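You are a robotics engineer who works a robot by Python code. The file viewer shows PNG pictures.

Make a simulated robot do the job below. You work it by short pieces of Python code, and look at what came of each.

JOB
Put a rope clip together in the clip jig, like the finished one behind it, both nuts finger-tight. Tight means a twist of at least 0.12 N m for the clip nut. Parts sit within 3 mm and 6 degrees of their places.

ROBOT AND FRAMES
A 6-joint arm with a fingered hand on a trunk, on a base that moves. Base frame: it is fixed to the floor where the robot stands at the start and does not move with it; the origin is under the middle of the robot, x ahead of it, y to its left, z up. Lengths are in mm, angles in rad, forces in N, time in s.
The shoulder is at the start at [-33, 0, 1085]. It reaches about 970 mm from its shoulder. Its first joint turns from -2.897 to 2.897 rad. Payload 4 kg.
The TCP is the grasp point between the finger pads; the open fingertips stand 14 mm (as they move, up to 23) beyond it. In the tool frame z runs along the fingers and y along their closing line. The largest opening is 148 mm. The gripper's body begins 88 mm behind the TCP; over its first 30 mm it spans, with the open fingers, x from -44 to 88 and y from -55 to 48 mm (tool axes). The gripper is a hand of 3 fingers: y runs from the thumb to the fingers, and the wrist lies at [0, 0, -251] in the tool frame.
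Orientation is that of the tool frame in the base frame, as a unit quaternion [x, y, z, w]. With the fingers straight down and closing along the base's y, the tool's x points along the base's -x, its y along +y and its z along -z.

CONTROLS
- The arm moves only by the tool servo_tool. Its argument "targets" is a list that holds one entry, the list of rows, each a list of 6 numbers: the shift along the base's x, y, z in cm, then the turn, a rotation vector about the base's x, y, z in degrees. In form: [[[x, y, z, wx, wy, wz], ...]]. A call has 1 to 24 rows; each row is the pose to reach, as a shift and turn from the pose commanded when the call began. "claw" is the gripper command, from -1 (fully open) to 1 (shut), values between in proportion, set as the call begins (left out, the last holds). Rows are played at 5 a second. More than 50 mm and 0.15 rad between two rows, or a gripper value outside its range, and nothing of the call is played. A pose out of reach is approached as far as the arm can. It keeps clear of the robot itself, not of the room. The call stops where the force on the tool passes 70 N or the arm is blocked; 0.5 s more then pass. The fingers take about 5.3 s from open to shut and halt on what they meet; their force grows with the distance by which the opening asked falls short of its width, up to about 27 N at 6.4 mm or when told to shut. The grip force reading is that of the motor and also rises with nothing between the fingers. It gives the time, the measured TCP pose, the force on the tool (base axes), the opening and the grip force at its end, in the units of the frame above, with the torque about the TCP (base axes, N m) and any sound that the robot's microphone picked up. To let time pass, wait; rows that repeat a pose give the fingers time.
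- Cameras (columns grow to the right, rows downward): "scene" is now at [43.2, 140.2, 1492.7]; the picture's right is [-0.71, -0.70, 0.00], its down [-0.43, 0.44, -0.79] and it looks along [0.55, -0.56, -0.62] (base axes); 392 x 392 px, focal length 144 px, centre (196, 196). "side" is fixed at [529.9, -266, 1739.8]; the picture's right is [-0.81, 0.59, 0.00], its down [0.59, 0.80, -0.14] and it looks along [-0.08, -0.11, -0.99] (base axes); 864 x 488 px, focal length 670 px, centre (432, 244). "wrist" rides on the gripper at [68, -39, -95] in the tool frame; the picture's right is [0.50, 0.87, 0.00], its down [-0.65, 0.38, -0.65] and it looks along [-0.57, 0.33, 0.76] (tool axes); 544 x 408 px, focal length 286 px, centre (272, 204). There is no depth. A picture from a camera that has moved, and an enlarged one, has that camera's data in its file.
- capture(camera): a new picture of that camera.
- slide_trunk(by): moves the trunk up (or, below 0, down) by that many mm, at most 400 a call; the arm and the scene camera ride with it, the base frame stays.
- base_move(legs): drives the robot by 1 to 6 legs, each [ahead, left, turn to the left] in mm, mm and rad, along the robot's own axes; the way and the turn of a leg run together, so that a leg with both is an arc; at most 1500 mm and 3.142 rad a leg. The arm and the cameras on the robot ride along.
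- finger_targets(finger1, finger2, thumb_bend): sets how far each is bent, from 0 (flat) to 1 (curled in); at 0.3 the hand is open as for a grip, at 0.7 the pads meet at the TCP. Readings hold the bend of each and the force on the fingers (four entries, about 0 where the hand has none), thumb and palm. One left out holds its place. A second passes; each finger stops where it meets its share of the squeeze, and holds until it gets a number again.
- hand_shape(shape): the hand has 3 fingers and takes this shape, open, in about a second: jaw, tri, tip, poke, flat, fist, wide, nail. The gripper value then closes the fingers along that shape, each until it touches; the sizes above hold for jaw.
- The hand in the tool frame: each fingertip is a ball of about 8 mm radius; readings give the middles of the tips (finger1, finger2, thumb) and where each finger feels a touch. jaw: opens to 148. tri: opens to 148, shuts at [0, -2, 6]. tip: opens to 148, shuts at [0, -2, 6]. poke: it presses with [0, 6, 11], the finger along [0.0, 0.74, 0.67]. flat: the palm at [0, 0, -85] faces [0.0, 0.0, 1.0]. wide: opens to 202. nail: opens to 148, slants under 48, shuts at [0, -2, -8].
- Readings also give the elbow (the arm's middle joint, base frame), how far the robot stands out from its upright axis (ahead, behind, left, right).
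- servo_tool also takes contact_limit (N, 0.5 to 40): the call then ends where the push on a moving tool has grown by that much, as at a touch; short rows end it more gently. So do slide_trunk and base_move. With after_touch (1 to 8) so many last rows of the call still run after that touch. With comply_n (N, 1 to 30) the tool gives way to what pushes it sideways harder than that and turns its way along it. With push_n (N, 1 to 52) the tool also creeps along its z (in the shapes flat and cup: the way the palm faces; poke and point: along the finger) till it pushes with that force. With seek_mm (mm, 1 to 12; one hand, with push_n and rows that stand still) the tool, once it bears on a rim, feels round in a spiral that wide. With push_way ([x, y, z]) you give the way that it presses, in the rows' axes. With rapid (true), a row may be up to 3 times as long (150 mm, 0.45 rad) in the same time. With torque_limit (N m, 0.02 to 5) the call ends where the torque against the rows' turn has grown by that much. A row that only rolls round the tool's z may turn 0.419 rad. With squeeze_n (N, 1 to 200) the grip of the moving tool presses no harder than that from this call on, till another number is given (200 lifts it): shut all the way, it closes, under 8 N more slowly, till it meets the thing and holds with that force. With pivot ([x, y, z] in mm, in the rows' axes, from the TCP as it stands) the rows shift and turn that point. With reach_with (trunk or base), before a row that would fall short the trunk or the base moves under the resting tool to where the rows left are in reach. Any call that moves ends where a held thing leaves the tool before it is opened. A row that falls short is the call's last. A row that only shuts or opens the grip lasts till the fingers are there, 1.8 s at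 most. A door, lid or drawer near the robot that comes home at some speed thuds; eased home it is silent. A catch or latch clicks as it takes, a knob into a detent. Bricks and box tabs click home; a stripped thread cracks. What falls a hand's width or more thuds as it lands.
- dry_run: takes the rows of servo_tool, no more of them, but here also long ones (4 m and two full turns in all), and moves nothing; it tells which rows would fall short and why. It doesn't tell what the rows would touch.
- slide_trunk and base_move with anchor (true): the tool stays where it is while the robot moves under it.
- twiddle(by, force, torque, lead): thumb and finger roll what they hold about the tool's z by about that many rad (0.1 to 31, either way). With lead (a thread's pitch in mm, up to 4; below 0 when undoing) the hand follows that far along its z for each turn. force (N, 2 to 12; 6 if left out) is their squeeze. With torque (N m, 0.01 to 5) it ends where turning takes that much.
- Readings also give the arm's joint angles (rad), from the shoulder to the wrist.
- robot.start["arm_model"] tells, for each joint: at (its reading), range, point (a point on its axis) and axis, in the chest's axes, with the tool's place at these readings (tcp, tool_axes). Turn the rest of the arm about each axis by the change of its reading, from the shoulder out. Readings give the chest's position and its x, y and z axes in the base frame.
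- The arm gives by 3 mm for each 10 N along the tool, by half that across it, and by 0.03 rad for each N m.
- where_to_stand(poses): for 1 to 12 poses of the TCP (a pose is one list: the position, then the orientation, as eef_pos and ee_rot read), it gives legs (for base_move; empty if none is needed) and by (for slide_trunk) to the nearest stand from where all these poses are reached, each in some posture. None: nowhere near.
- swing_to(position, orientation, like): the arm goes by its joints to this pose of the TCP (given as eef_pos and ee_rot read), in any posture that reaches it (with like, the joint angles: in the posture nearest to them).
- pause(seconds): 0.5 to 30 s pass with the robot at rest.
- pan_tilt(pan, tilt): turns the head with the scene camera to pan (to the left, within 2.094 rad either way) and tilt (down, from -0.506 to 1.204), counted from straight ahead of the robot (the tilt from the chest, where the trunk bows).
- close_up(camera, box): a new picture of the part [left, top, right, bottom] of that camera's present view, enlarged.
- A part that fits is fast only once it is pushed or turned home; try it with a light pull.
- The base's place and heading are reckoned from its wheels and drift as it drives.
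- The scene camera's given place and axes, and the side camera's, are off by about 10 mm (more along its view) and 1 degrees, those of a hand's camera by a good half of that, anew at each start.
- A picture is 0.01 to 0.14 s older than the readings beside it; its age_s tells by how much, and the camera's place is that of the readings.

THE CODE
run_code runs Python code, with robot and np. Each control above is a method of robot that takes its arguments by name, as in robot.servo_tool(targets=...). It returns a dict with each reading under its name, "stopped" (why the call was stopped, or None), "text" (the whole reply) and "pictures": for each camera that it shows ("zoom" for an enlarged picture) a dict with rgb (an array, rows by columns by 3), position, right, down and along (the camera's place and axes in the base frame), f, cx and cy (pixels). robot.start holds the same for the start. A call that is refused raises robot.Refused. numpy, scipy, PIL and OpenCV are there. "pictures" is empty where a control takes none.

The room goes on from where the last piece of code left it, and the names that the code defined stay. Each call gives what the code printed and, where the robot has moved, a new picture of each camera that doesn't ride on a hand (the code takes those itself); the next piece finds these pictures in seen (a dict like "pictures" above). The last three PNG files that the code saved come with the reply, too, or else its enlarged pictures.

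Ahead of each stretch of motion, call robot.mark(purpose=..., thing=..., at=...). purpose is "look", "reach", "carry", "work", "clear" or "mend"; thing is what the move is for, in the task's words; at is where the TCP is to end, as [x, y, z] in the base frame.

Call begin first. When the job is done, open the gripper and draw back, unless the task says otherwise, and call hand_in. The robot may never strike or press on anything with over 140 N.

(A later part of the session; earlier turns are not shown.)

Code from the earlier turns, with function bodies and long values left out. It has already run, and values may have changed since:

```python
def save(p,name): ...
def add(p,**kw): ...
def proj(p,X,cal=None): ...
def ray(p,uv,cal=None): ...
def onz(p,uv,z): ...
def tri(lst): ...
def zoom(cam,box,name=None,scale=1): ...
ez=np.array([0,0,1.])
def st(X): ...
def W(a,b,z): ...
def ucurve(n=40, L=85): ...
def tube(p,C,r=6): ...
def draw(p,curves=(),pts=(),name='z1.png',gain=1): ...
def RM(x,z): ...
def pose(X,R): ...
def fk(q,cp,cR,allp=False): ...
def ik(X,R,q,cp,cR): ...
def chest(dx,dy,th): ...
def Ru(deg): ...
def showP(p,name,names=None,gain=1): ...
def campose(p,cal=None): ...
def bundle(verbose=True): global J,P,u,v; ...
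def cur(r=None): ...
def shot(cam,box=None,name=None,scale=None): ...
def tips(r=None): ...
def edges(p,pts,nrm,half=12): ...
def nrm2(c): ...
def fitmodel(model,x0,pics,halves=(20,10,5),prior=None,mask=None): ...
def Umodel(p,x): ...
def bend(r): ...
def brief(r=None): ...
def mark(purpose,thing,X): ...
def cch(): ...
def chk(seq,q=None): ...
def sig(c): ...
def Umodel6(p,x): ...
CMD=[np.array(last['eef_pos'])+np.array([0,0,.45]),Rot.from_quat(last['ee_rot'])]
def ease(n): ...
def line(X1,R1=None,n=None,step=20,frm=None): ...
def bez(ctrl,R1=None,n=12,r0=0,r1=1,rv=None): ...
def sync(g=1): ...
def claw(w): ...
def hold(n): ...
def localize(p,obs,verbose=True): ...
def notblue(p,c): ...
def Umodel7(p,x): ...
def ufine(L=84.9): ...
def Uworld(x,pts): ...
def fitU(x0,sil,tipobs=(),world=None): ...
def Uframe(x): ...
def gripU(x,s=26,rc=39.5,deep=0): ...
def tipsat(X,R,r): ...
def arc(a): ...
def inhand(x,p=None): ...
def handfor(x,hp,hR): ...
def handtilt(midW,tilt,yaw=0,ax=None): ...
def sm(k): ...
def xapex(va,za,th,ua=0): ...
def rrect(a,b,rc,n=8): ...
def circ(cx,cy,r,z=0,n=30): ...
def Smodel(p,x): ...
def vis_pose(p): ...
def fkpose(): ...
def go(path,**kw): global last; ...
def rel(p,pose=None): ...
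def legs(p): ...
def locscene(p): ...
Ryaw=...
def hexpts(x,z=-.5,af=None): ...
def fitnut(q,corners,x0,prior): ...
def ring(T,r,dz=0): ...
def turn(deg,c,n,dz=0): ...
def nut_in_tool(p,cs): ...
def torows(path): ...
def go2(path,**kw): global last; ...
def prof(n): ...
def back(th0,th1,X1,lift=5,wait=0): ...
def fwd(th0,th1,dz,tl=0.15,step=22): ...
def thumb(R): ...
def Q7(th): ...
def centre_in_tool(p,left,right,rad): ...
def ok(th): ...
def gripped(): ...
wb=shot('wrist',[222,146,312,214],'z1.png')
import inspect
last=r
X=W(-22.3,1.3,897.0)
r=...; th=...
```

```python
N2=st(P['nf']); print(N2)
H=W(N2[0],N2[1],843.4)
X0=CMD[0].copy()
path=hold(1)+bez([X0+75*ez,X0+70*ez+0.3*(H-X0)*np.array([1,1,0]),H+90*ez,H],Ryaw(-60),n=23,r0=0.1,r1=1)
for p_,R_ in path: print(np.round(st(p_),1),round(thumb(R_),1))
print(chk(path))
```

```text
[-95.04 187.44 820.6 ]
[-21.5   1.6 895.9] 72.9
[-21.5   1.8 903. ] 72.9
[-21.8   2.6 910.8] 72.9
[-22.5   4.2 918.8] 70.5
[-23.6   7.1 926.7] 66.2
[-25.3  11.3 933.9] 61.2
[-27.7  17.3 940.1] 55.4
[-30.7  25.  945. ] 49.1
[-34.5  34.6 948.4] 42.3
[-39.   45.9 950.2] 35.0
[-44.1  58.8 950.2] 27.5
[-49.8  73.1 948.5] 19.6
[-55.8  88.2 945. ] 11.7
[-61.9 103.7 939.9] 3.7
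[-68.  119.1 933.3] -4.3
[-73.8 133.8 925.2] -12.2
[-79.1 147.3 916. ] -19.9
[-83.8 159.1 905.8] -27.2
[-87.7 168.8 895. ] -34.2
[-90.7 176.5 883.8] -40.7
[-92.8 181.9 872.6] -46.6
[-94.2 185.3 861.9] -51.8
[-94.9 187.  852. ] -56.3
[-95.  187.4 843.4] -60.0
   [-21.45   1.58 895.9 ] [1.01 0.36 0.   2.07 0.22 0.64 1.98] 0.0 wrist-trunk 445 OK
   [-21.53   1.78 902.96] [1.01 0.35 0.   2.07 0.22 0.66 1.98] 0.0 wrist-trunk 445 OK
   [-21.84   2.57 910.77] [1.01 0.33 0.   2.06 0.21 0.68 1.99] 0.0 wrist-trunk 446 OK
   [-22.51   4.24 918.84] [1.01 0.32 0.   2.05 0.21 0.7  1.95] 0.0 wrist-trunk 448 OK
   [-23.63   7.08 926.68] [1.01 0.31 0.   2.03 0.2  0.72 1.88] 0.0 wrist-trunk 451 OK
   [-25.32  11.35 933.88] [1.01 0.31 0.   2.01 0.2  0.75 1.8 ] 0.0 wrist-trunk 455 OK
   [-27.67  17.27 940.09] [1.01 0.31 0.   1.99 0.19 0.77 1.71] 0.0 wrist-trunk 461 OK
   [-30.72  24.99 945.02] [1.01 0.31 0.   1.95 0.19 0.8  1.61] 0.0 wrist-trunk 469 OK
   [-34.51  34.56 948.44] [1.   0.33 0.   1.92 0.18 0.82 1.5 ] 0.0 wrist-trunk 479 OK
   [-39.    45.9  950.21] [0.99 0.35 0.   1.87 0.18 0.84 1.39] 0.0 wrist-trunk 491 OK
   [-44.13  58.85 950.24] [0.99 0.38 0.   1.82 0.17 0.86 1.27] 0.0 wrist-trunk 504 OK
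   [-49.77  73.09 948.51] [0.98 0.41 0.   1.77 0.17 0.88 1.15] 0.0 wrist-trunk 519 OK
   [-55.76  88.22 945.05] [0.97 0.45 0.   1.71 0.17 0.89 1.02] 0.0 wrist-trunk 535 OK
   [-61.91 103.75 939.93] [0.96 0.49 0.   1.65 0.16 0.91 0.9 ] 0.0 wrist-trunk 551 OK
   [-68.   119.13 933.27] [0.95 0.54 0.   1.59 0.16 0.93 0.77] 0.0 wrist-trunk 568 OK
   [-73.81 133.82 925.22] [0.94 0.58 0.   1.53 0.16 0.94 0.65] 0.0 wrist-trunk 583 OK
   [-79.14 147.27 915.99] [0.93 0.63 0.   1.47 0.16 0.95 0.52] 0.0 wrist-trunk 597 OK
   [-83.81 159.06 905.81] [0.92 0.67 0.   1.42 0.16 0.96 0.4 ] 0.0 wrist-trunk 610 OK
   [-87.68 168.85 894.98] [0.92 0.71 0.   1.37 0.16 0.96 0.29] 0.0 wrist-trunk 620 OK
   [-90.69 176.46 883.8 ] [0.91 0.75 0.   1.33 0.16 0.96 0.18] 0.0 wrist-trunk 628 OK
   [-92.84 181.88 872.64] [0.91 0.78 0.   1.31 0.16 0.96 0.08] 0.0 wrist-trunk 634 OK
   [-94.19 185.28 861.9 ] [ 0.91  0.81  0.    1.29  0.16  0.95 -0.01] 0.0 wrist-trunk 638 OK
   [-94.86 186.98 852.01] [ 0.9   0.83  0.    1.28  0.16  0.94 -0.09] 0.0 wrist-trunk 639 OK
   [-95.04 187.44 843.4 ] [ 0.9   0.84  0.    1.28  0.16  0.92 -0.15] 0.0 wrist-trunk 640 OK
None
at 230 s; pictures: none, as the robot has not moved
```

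```python
path=hold(2)+bez([X0+75*ez,X0+70*ez+0.3*(H-X0)*np.array([1,1,0]),H+90*ez,H],Ryaw(-60),n=22,r0=0.08,r1=1)
mark('reach','second clip nut',W(N2[0],N2[1],823.4))
r=go(path,claw=claw(32))
w=shot('wrist',[170,80,370,230],'z1.png')
s=shot('scene',[205,208,255,258],'z2.png')
sd=shot('side',[382,198,462,278],'z3.png')
```

```text
err [ 0.15  0.78 -1.  ] [ 0.09  0.4  -0.16]
t 235.4 st [-94.9  188.22 842.4 ] x [0.865, 0.502, -0.004] z [-0.001, -0.007, -1.0] F [0.89 0.13 0.  ] T [-0.02, 0.01, 0.04] w 33.5 g 0.2 stop None
    [0.61, 0.61, 0.61] [0.1, 0.0, 0.1, 0.1, 0.0, 0.1] [[21.3, 12.2, 6.4], [-21.0, 12.2, 6.0], [0.0, -24.4, 4.1]]
at 235 s; pictures: scene, side, z1.png, z2.png, z3.png
```

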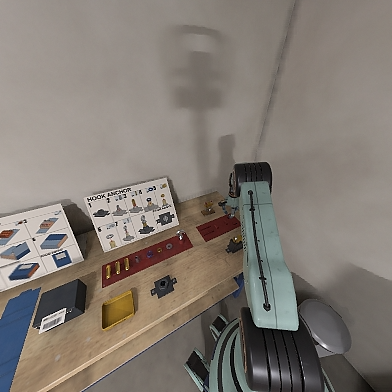

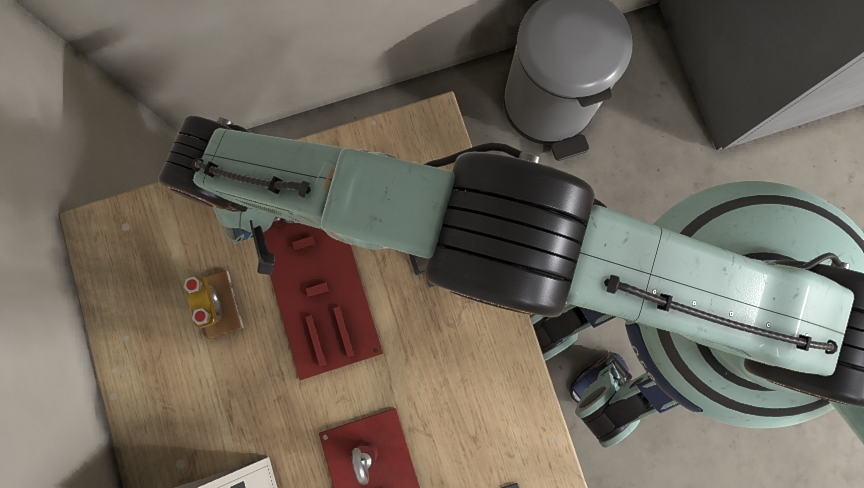

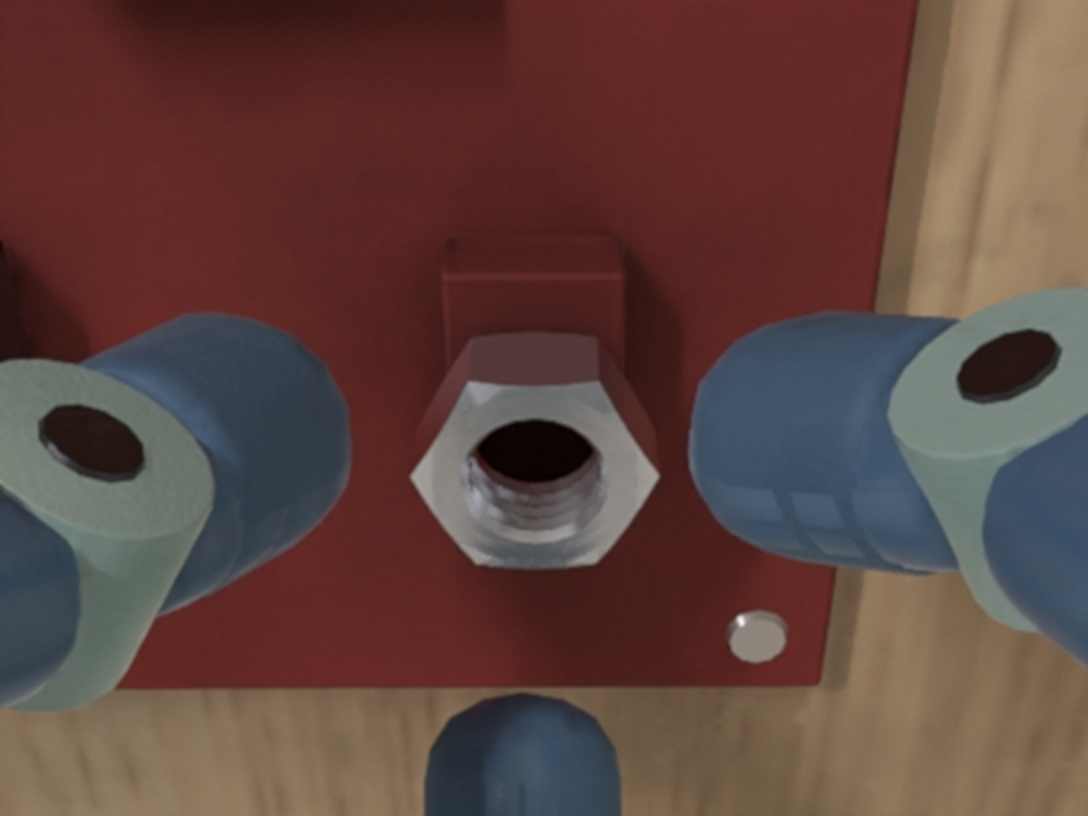

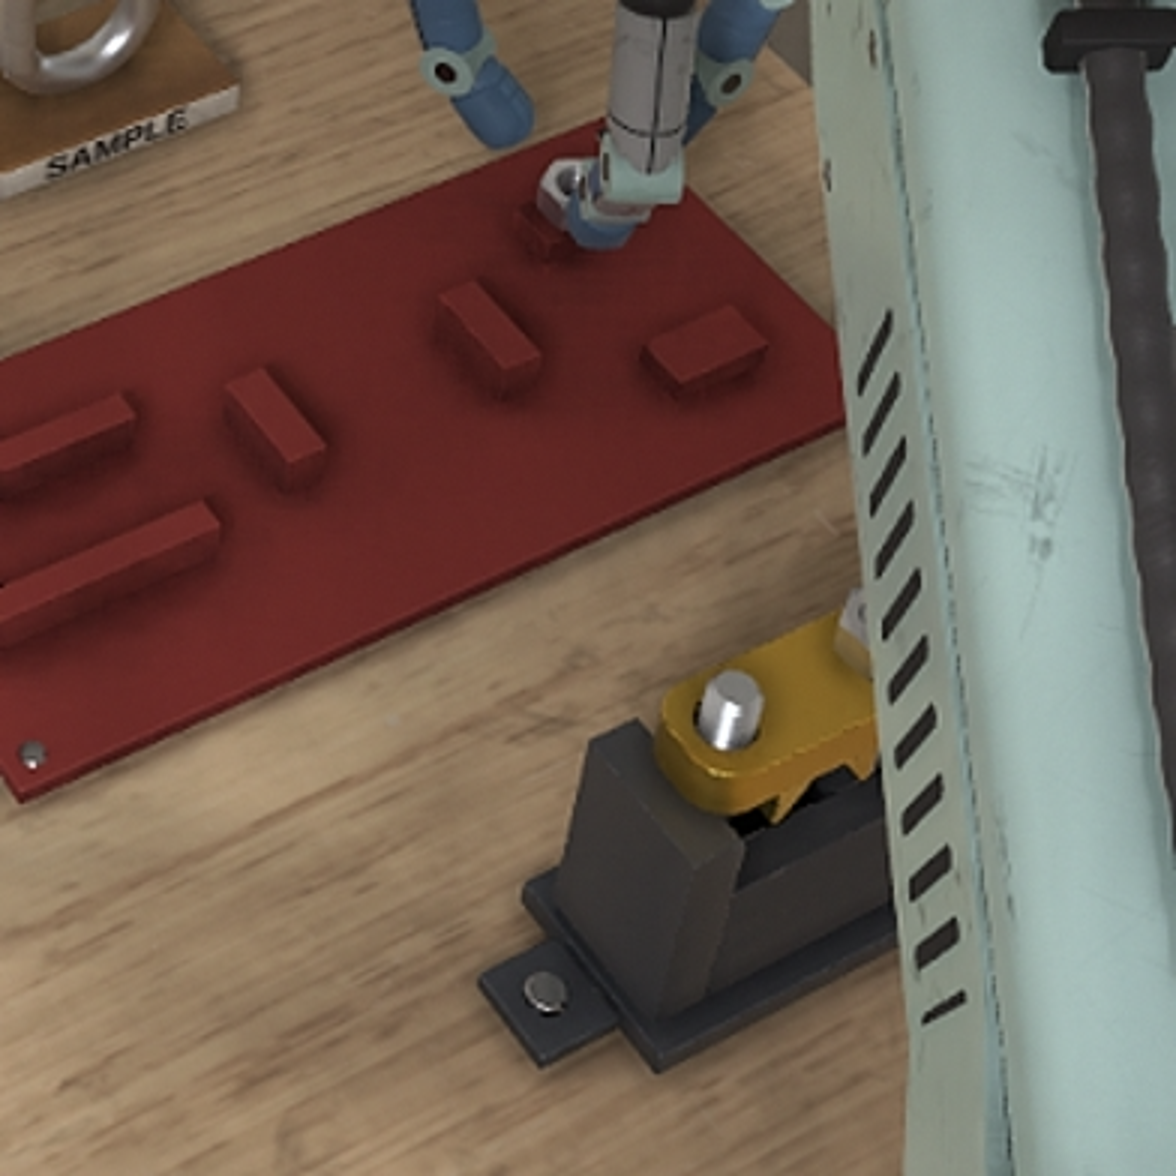

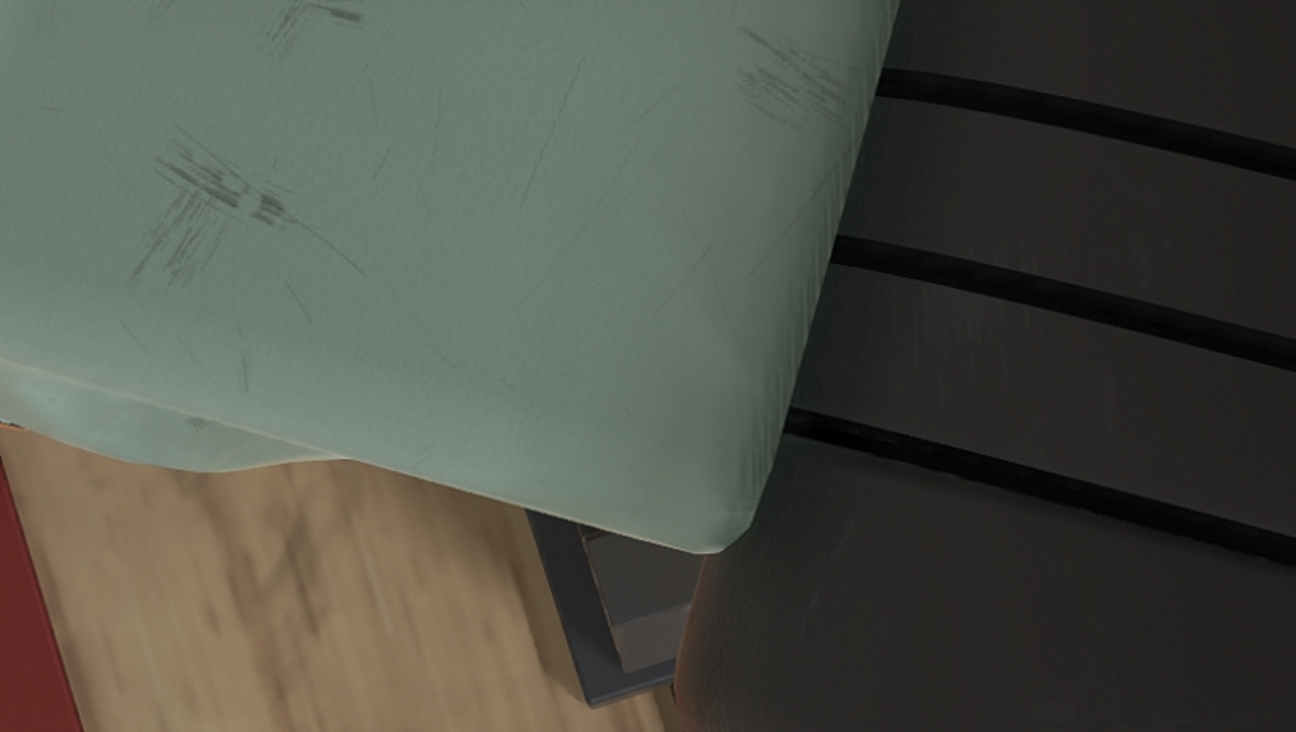

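```python
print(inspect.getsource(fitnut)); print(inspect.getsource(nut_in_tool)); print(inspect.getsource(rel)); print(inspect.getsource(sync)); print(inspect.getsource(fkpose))
cs=[(468,381),(599,380),(660,475),(597,564),(474,565),(411,476)]
print(fitnut(rel(w),cs,[N2[0],N2[1],820.5,0,0,0],[3,3,.7,3,.2,.2]))
print(st(CMD[0]),st(fkpose()[0]))
ls=locscene(s); print(st(onz(ls,(735,686),890.3)))
```

```text
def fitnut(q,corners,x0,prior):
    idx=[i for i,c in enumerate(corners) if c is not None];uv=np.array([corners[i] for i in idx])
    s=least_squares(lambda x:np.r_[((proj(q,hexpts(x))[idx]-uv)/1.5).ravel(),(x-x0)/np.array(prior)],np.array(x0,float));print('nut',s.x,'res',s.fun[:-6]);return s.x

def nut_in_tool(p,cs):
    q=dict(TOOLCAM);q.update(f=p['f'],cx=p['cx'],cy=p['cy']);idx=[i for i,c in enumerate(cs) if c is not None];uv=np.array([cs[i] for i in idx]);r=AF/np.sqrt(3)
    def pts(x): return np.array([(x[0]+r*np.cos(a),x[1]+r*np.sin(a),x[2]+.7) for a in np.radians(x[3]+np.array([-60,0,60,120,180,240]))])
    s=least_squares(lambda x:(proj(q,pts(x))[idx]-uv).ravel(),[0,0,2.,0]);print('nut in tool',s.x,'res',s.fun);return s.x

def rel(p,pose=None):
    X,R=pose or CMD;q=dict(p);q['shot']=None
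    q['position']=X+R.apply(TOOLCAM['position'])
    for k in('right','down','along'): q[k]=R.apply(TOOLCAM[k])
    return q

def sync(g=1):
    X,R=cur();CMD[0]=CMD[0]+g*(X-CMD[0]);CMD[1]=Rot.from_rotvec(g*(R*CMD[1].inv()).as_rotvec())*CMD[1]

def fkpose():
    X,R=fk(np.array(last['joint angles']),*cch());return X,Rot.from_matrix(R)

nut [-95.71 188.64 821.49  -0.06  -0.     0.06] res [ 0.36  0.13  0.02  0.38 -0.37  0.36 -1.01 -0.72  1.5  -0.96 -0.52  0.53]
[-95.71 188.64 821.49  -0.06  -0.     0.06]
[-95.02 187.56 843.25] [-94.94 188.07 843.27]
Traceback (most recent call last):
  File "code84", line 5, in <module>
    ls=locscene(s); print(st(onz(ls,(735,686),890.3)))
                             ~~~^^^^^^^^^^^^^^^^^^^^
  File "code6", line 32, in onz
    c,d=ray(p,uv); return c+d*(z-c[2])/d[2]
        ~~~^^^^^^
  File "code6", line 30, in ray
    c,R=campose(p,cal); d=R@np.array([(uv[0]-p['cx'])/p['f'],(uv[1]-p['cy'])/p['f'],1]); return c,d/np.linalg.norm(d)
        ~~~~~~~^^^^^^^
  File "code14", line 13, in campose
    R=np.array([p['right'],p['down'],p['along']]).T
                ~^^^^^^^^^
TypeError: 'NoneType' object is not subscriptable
at 235 s; pictures: none, as the robot has not moved
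```

```python
print(st(onz(s,(735,686),890.3)))
G=W(-95.9,188.5,823.6)
mark('reach','second clip nut',G)
r=go(line(G,Ryaw(-60),5),claw=claw(27))
r=go(hold(2),claw=claw(12.2),squeeze_n=10)
w=shot('wrist',[222,146,312,234],'z1.png')
```

```text
[ 20.22   1.51 890.3 ]
err [-0.23  0.45  0.5 ] [ 0.09  0.4  -0.27]
t 236.9 st [-96.13 188.95 824.1 ] x [0.864, 0.504, -0.004] z [-0.001, -0.007, -1.0] F [ 0.16  0.16 -0.4 ] T [0.0, 0.0, 0.01] w 26.4 g 0.1 stop None
    [0.62, 0.63, 0.63] [0.0, 0.0, 0.0, 0.1, 0.0, 0.0] [[18.8, 11.1, 6.2], [-19.3, 10.6, 6.5], [-0.9, -22.2, 5.3]]
err [-0.95 -0.63  1.02] [ 0.01  0.19 -0.23]
t 238.0 st [-96.89 187.93 824.7 ] x [0.864, 0.504, -0.003] z [-0.001, -0.004, -1.0] F [-1.61 -0.1   0.9 ] T [-0.02, 0.04, -0.01] w 17.1 g 7.0 stop None
    [0.67, 0.65, 0.66] [5.0, 6.2, 0.0, 0.0, 4.8, 0.0] [[12.7, 9.0, 5.1], [-14.9, 8.2, 5.1], [-0.4, -13.3, 5.2]]
    mean force: [-0.09, -0.86, 0.71]
    touch: [[7.7, 4.7, 6.2], [-9.5, 6.2, 6.7], [0.2, -8.2, 4.7]]
at 238 s; pictures: scene, side, z1.png
```

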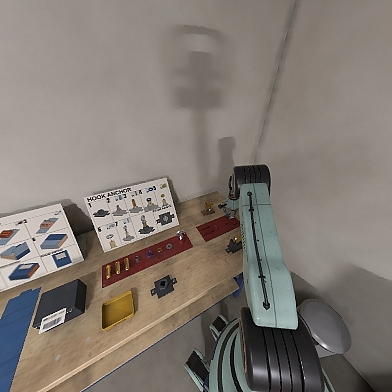

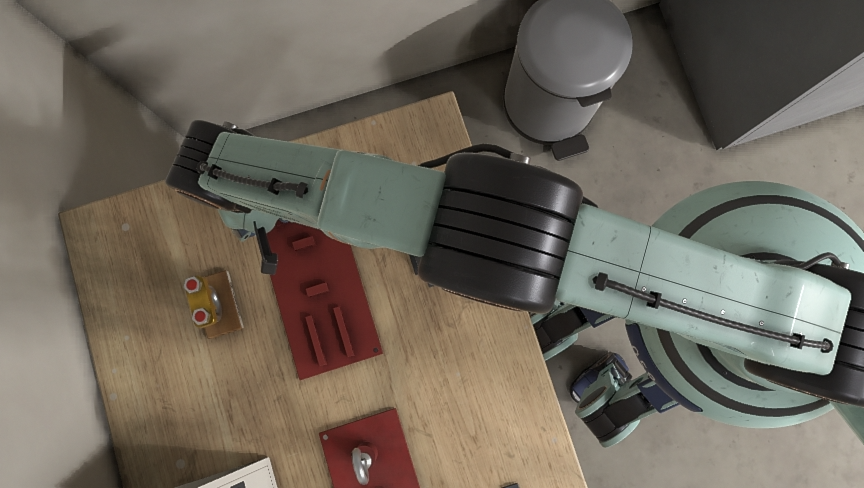

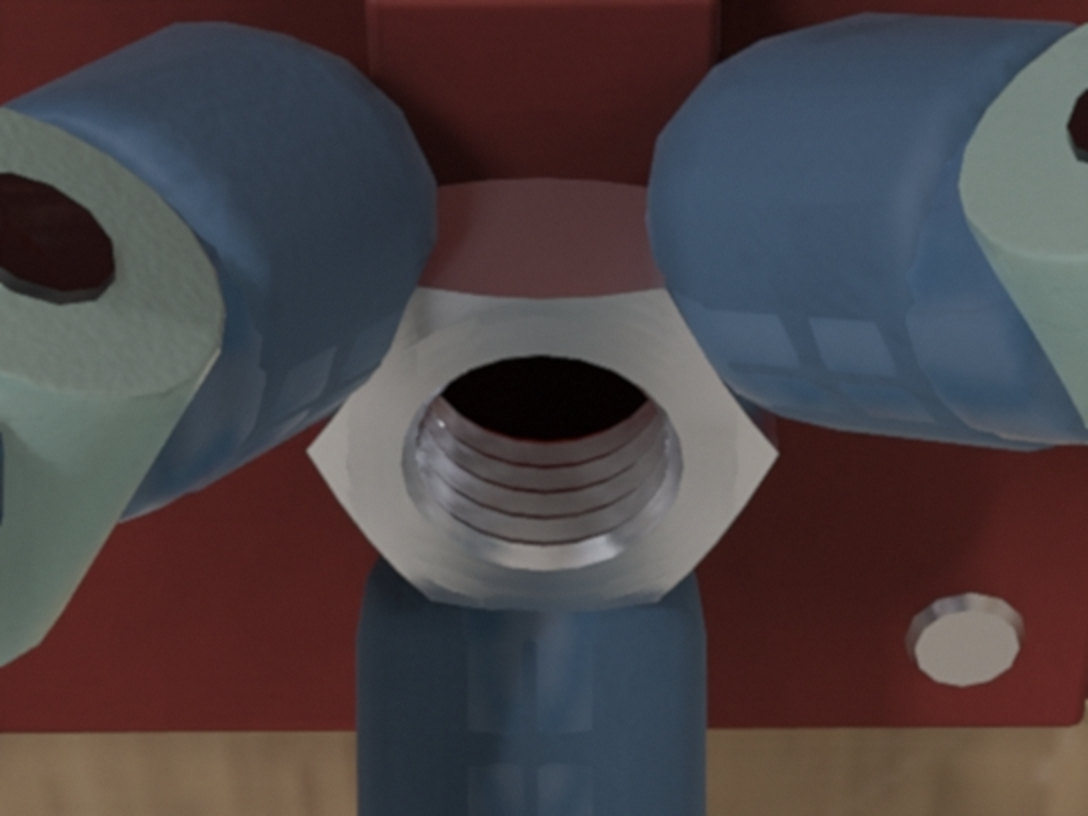

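```python
print(nut_in_tool(w,[None,None,(778,453),(661,599),(430,599),(308,452)]))
c=np.array([-0.8,2.0,0]); th=-195
R1=Ryaw(th); H=W(20.1,1.4,914)-R1.apply(c)
X0=CMD[0].copy()
path=bez([X0+110*ez,H+75*ez+0.3*(X0-H)*np.array([1,1,0]),H+65*ez,H],R1,n=24,r0=0.06,r1=0.97)
print([ (np.round(st(p_),0).tolist(),round(thumb(R_))) for p_,R_ in path])
mark('carry','second clip nut',H-12*ez)
r=go(path)
w=shot('wrist',[200,100,340,234],'z1.png')
s=shot('scene',[220,220,256,256],'z2.png')
sd=shot('side',[382,198,462,278],'z3.png')
```

```text
nut in tool [-1.69  1.6   2.9   0.33] res [ 0.69 -3.02 -4.22  2.42  2.9   2.65  0.57 -1.81]
[-1.69  1.6   2.9   0.33]
[([-96.0, 188.0, 834.0], -60), ([-95.0, 186.0, 846.0], -62), ([-93.0, 183.0, 858.0], -66), ([-90.0, 178.0, 872.0], -70), ([-86.0, 172.0, 886.0], -76), ([-80.0, 163.0, 899.0], -82), ([-74.0, 152.0, 912.0], -88), ([-66.0, 139.0, 924.0], -95), ([-58.0, 125.0, 935.0], -102), ([-49.0, 111.0, 944.0], -109), ([-40.0, 96.0, 952.0], -117), ([-31.0, 81.0, 958.0], -125), ([-22.0, 66.0, 961.0], -132), ([-14.0, 53.0, 963.0], -140), ([-7.0, 41.0, 963.0], -148), ([-0.0, 31.0, 961.0], -155), ([5.0, 22.0, 958.0], -162), ([9.0, 15.0, 953.0], -169), ([13.0, 10.0, 947.0], -175), ([15.0, 6.0, 940.0], 179), ([16.0, 4.0, 933.0], 174), ([17.0, 2.0, 927.0], 170), ([18.0, 1.0, 920.0], 166), ([18.0, 1.0, 914.0], 165)]
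err [ 0.46 -0.05  2.  ] [-0.   -0.11 -0.31]
t 243.2 st [ 18.42   1.09 916.  ] x [-0.254, -0.967, -0.002] z [0.001, 0.002, -1.0] F [-1.04  0.98  0.2 ] T [0.01, -0.02, 0.01] w 17.5 g 7.0 stop None
    [0.67, 0.66, 0.66] [5.7, 6.3, 0.0, 0.0, 5.6, 0.1] [[12.7, 9.0, 5.1], [-14.6, 8.4, 5.5], [-0.4, -13.3, 5.2]]
    touch: [[7.9, 4.9, 3.6], [-9.8, 4.5, 5.1], [-0.2, -7.8, 5.7]]
at 243 s; pictures: scene, side, z1.png, z2.png, z3.png
```

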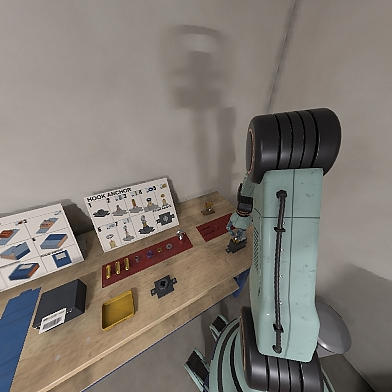

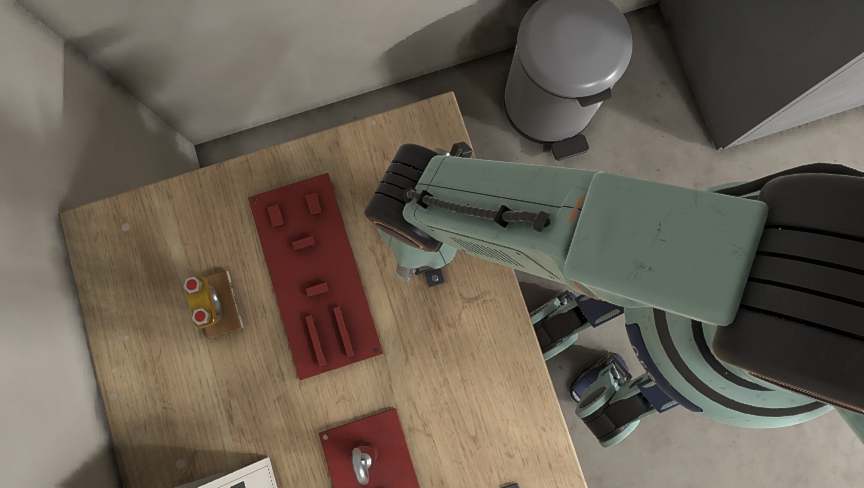

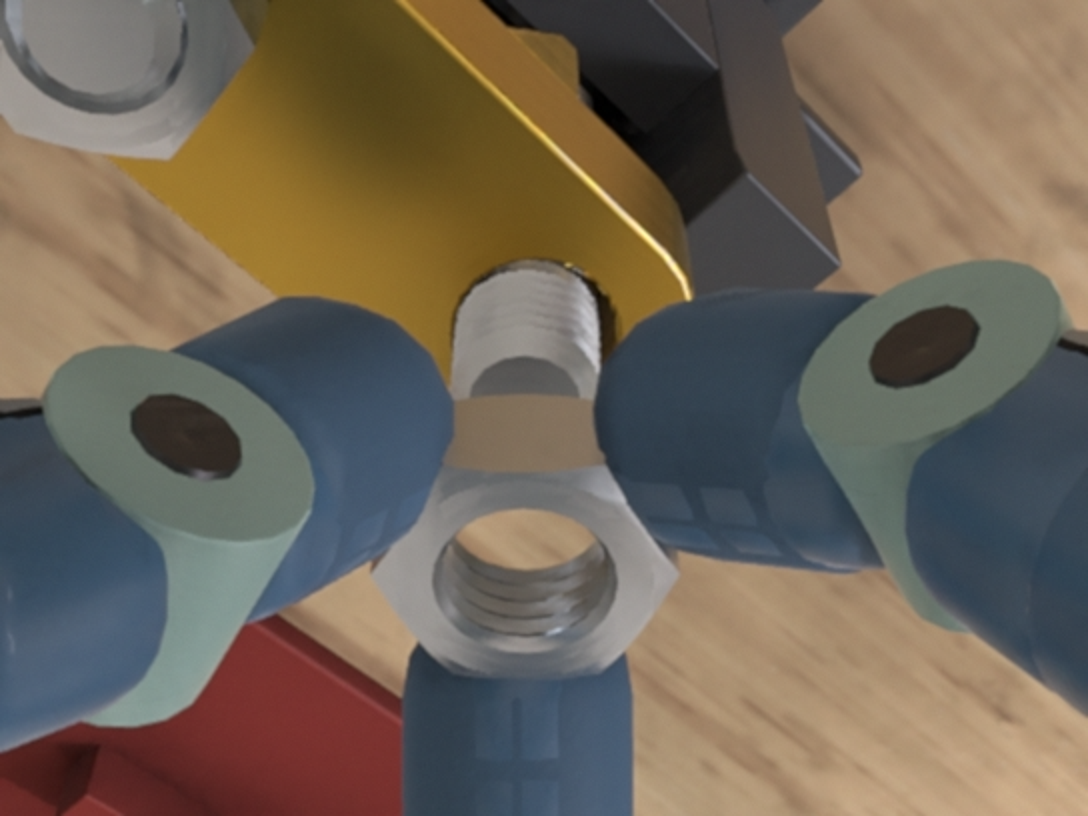

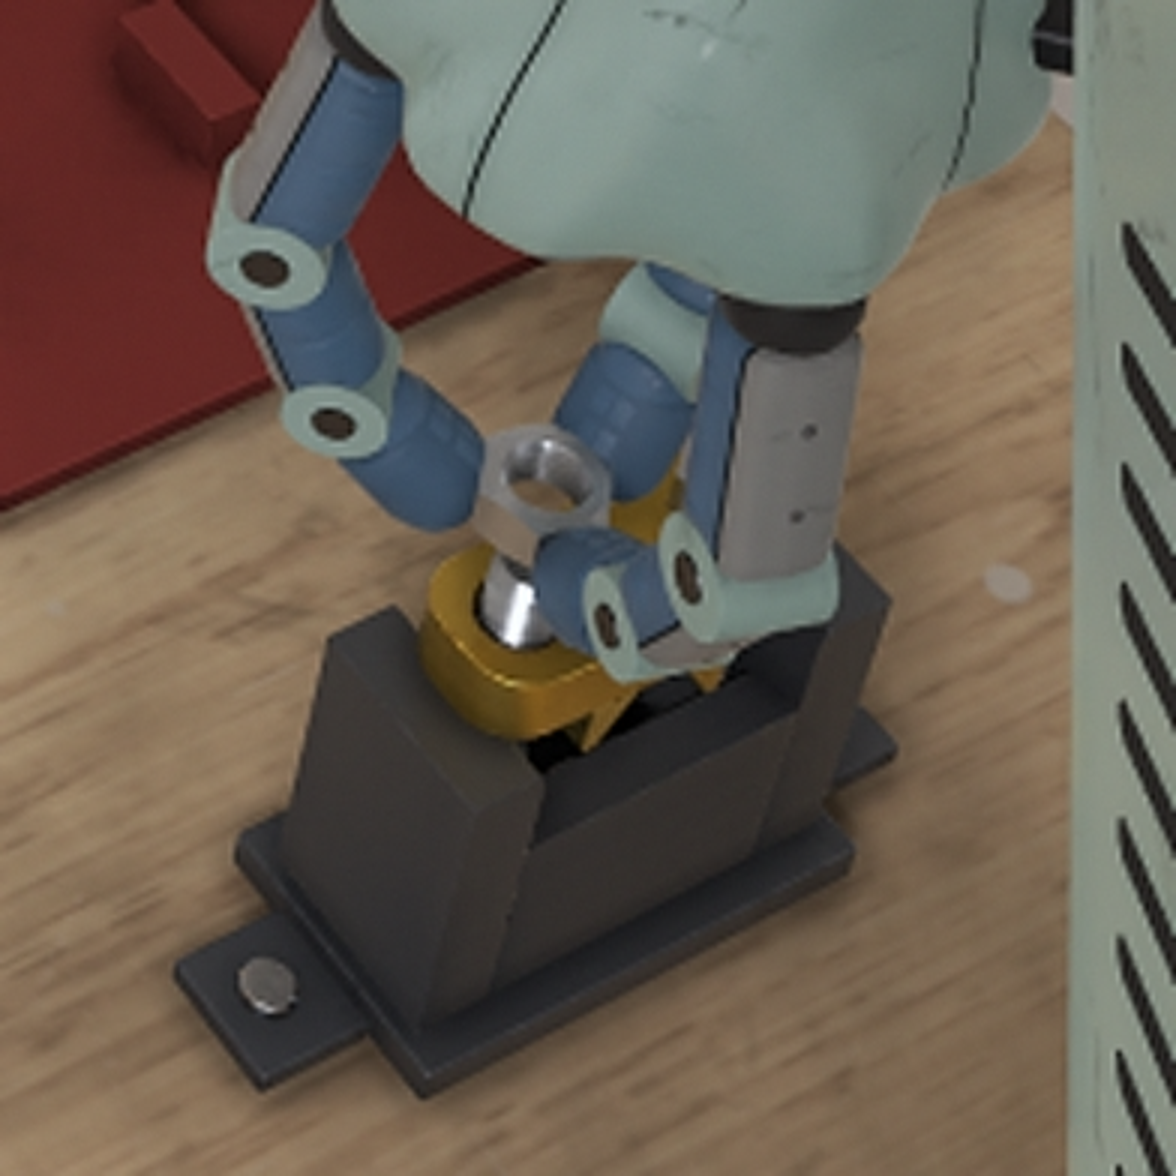

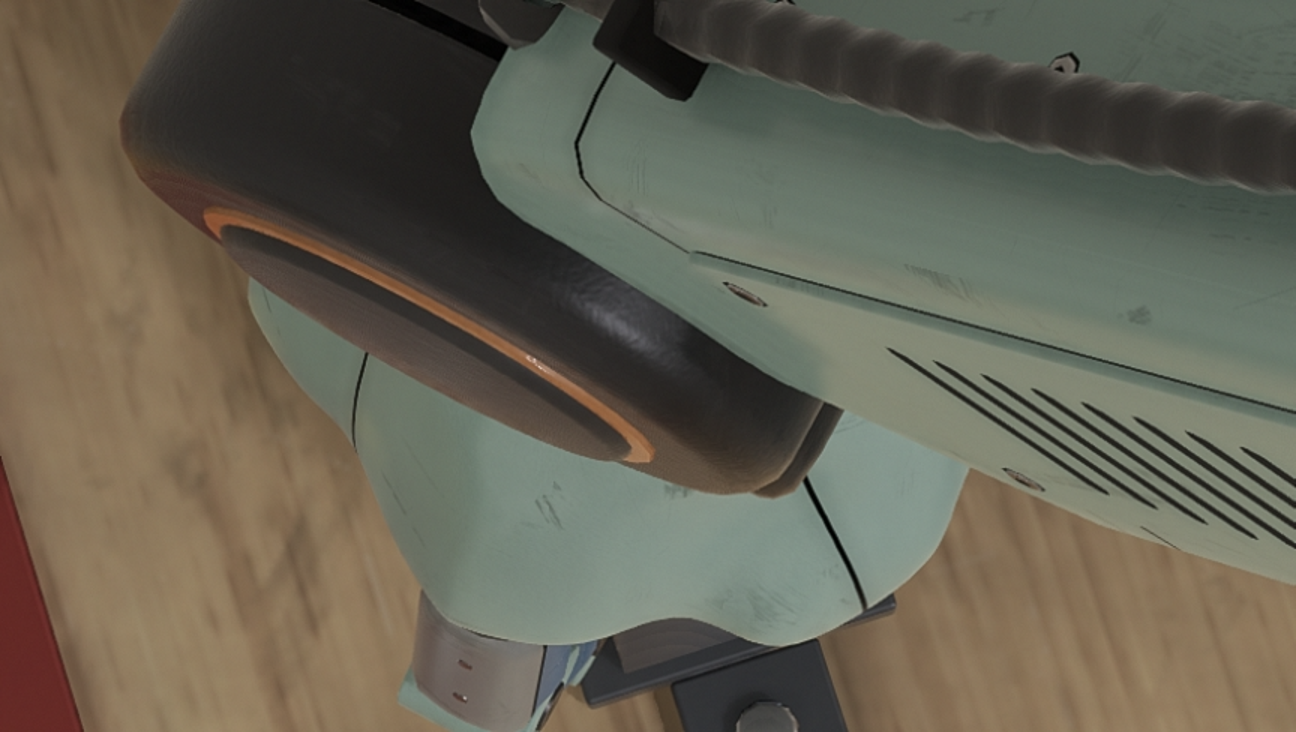

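```python
Xf,Rf=fkpose(); print('fk',st(Xf),'cmd',st(CMD[0]))
for ztcp in (914.5,915.5):
    q=rel(w,(CMD[0]*np.array([1,1,0])+ztcp*ez,CMD[1]))
    print(ztcp,'leg',st(onz(q,(526,401),890.3)),'nut',st(onz(q,(525,571),ztcp-3.4)))
locscene(s)
print('scene nut',st(onz(s,(547,476),911.3)),'leg',st(onz(s,(527,561),890.3)))
```

```text
fk [ 18.57   1.51 913.96] cmd [ 18.03   1.14 914.3 ]
914.5 leg [ 19.08   1.52 890.3 ] nut [ 19.58   1.98 911.1 ]
915.5 leg [ 19.53   1.98 890.3 ] nut [ 19.58   1.98 912.1 ]
scene nut [ 21.45   1.66 911.3 ] leg [ 20.83   1.71 890.3 ]
at 243 s; pictures: none, as the robot has not moved
```

```python
S0=st(CMD[0]); tgt=np.array([S0[0]-0.4,S0[1]-0.2])
zs=[911,908,906,904.6,903.5,902.6,901.8,901.0,900.3,899.6]
path=[(W(tgt[0],tgt[1],z),Ryaw(th)) for z in zs]
mark('carry','second clip nut',W(tgt[0],tgt[1],902))
r=go(path,contact_limit=3)
print(st(fkpose()[0]))
w=shot('wrist',[222,146,312,234],'z1.png')
s=shot('scene',[220,220,256,256],'z2.png')
```

```text
err [-1.29 -0.1   2.8 ] [-0.   -0.11  0.04]
t 245.8 st [ 16.34   0.84 902.4 ] x [-0.259, -0.966, -0.002] z [0.001, 0.002, -1.0] F [ 1.14 -1.33  0.1 ] T [0.02, 0.0, 0.03] w 17.6 g 10.0 stop stopped in row 10: the force on the tool changed by as much as was asked; the commanded pose now lies on the row's line, as far along as the tool got
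    [0.67, 0.66, 0.66] [8.3, 8.7, 0.1, 0.0, 7.4, 0.0] [[11.8, 8.2, 4.8], [-14.6, 8.4, 5.5], [-0.4, -13.3, 5.2]]
    touch: [[8.2, 5.0, 5.0], [-10.4, 5.5, 5.4], [-0.3, -8.3, 4.3]]
    stopped in row 10: the force on the tool changed by as much as was asked; the commanded pose now lies on the row's line, as far along as the tool got
[ 17.43   0.69 902.19]
at 246 s; pictures: scene, side, z1.png, z2.png
```

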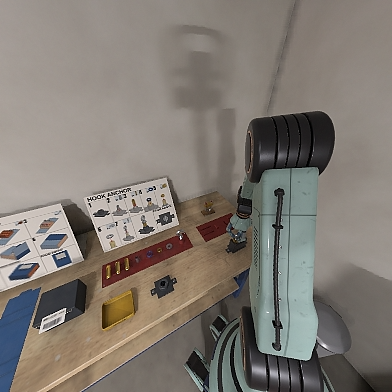

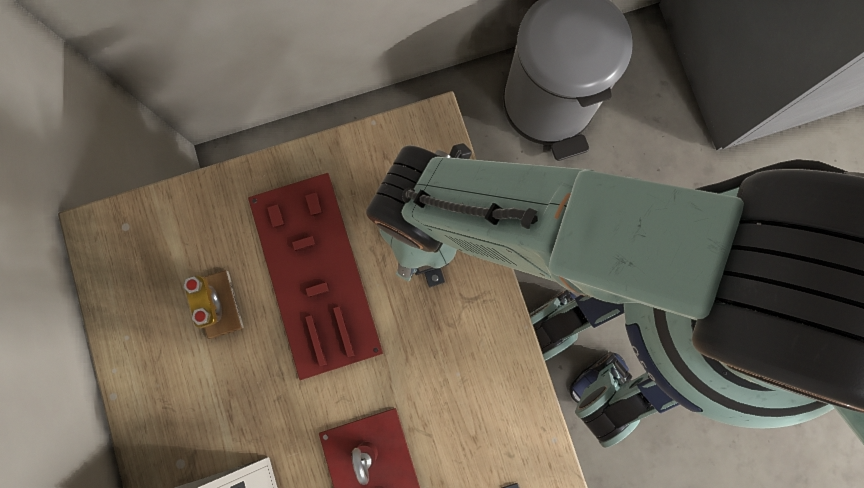

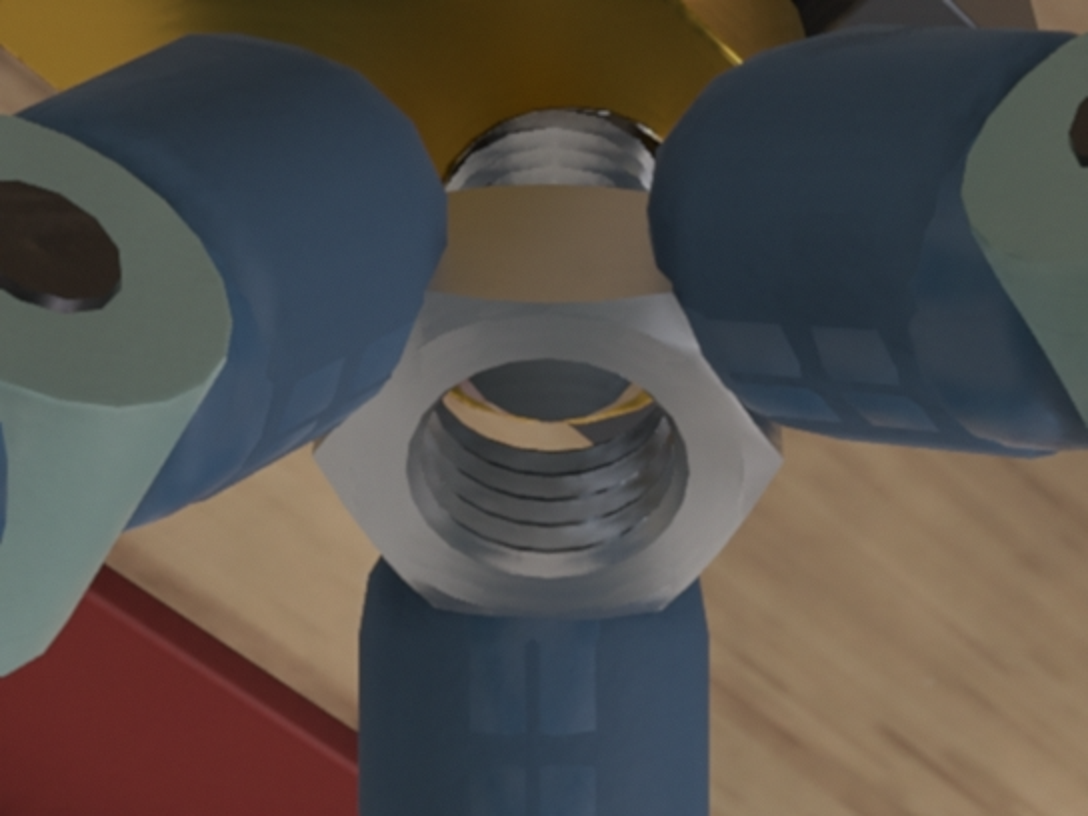

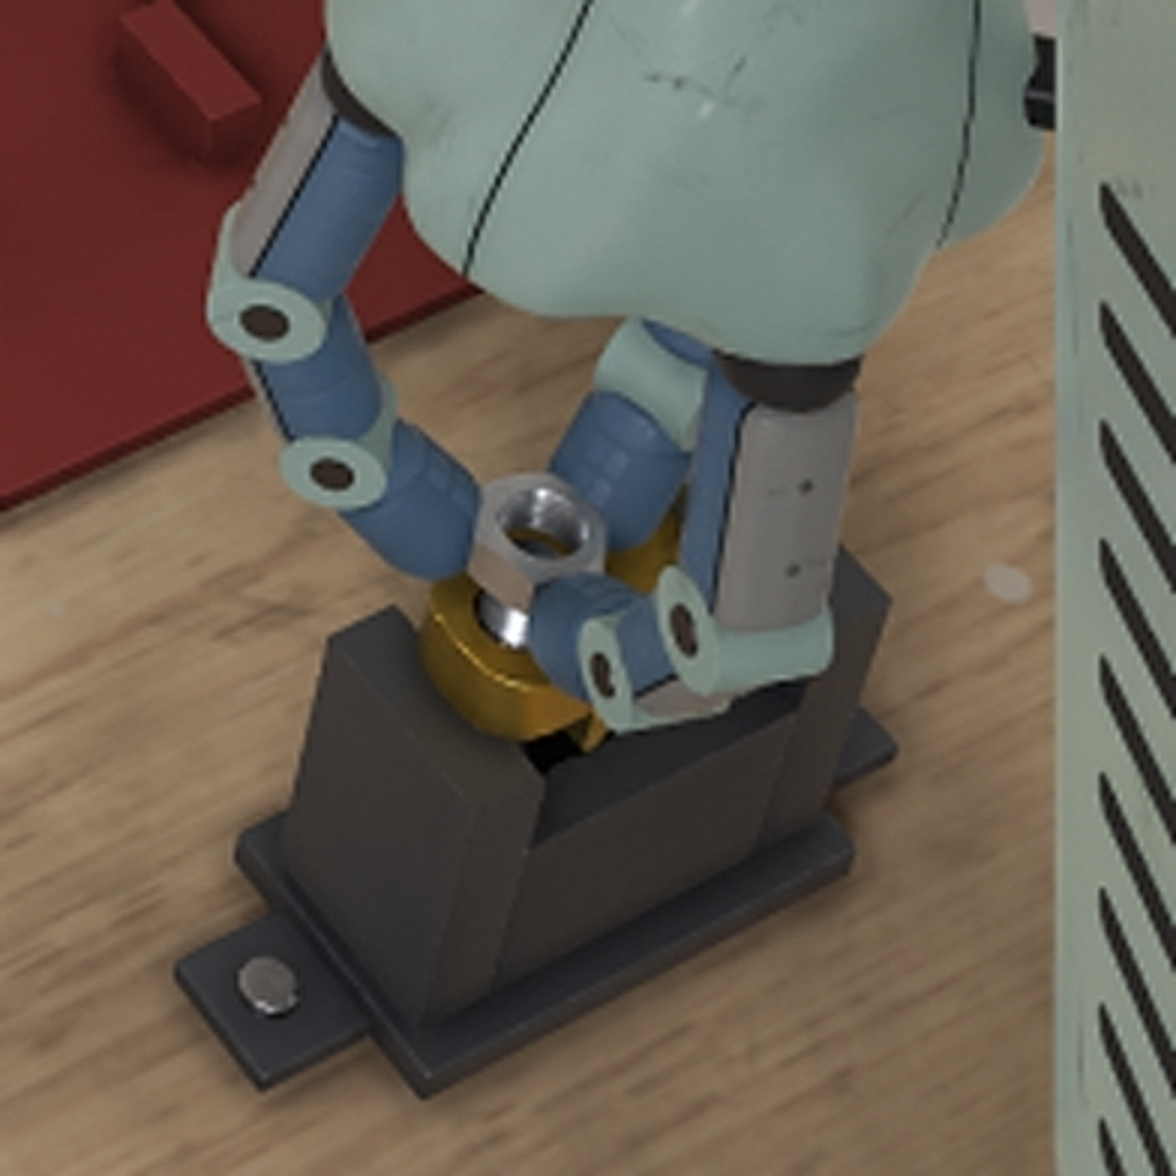

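```python
print(last['joint angles'],Q7(th))
CMD[:]=[W(tgt[0],tgt[1],902.2),Ryaw(th)]
c=np.array([-1.2,1.7,0])
mark('work','second clip nut',W(19.6,1.6,900))
r=go(turn(195,c,24),push_n=3,torque_limit=0.15)
print(st(fkpose()[0]),thumb(CMD[1]),last['joint angles'])
w=shot('wrist',[222,146,312,234],'z1.png')
s=shot('scene',[220,220,256,256],'z2.png')
```

```text
[0.941, 0.293, 0.0, 2.149, 0.232, 0.616, -2.642] -2.706194490192345
err [-1.06  0.8  -2.  ] [ 0.    0.   -0.39]
t 251.1 st [ 20.22   3.66 900.2 ] x [-0.007, 1.0, 0.0] z [0.0, 0.0, -1.0] F [ 0.6  -1.04  2.5 ] T [0.0, 0.04, 0.04] w 18.2 g 9.8 stop None
    [0.67, 0.66, 0.66] [6.6, 7.6, 0.0, 0.1, 6.7, 0.0] [[11.8, 8.2, 4.8], [-15.3, 7.6, 4.6], [-0.4, -13.3, 5.2]]
    touch: [[8.1, 4.6, 5.0], [-9.5, 5.3, 6.0], [1.0, -8.8, 5.4]]
[ 20.09   3.09 900.55] 0.3927484710999612 [0.93, 0.297, 0.0, 2.147, 0.227, 0.613, 0.784]
at 251 s; pictures: scene, side, z1.png, z2.png
```

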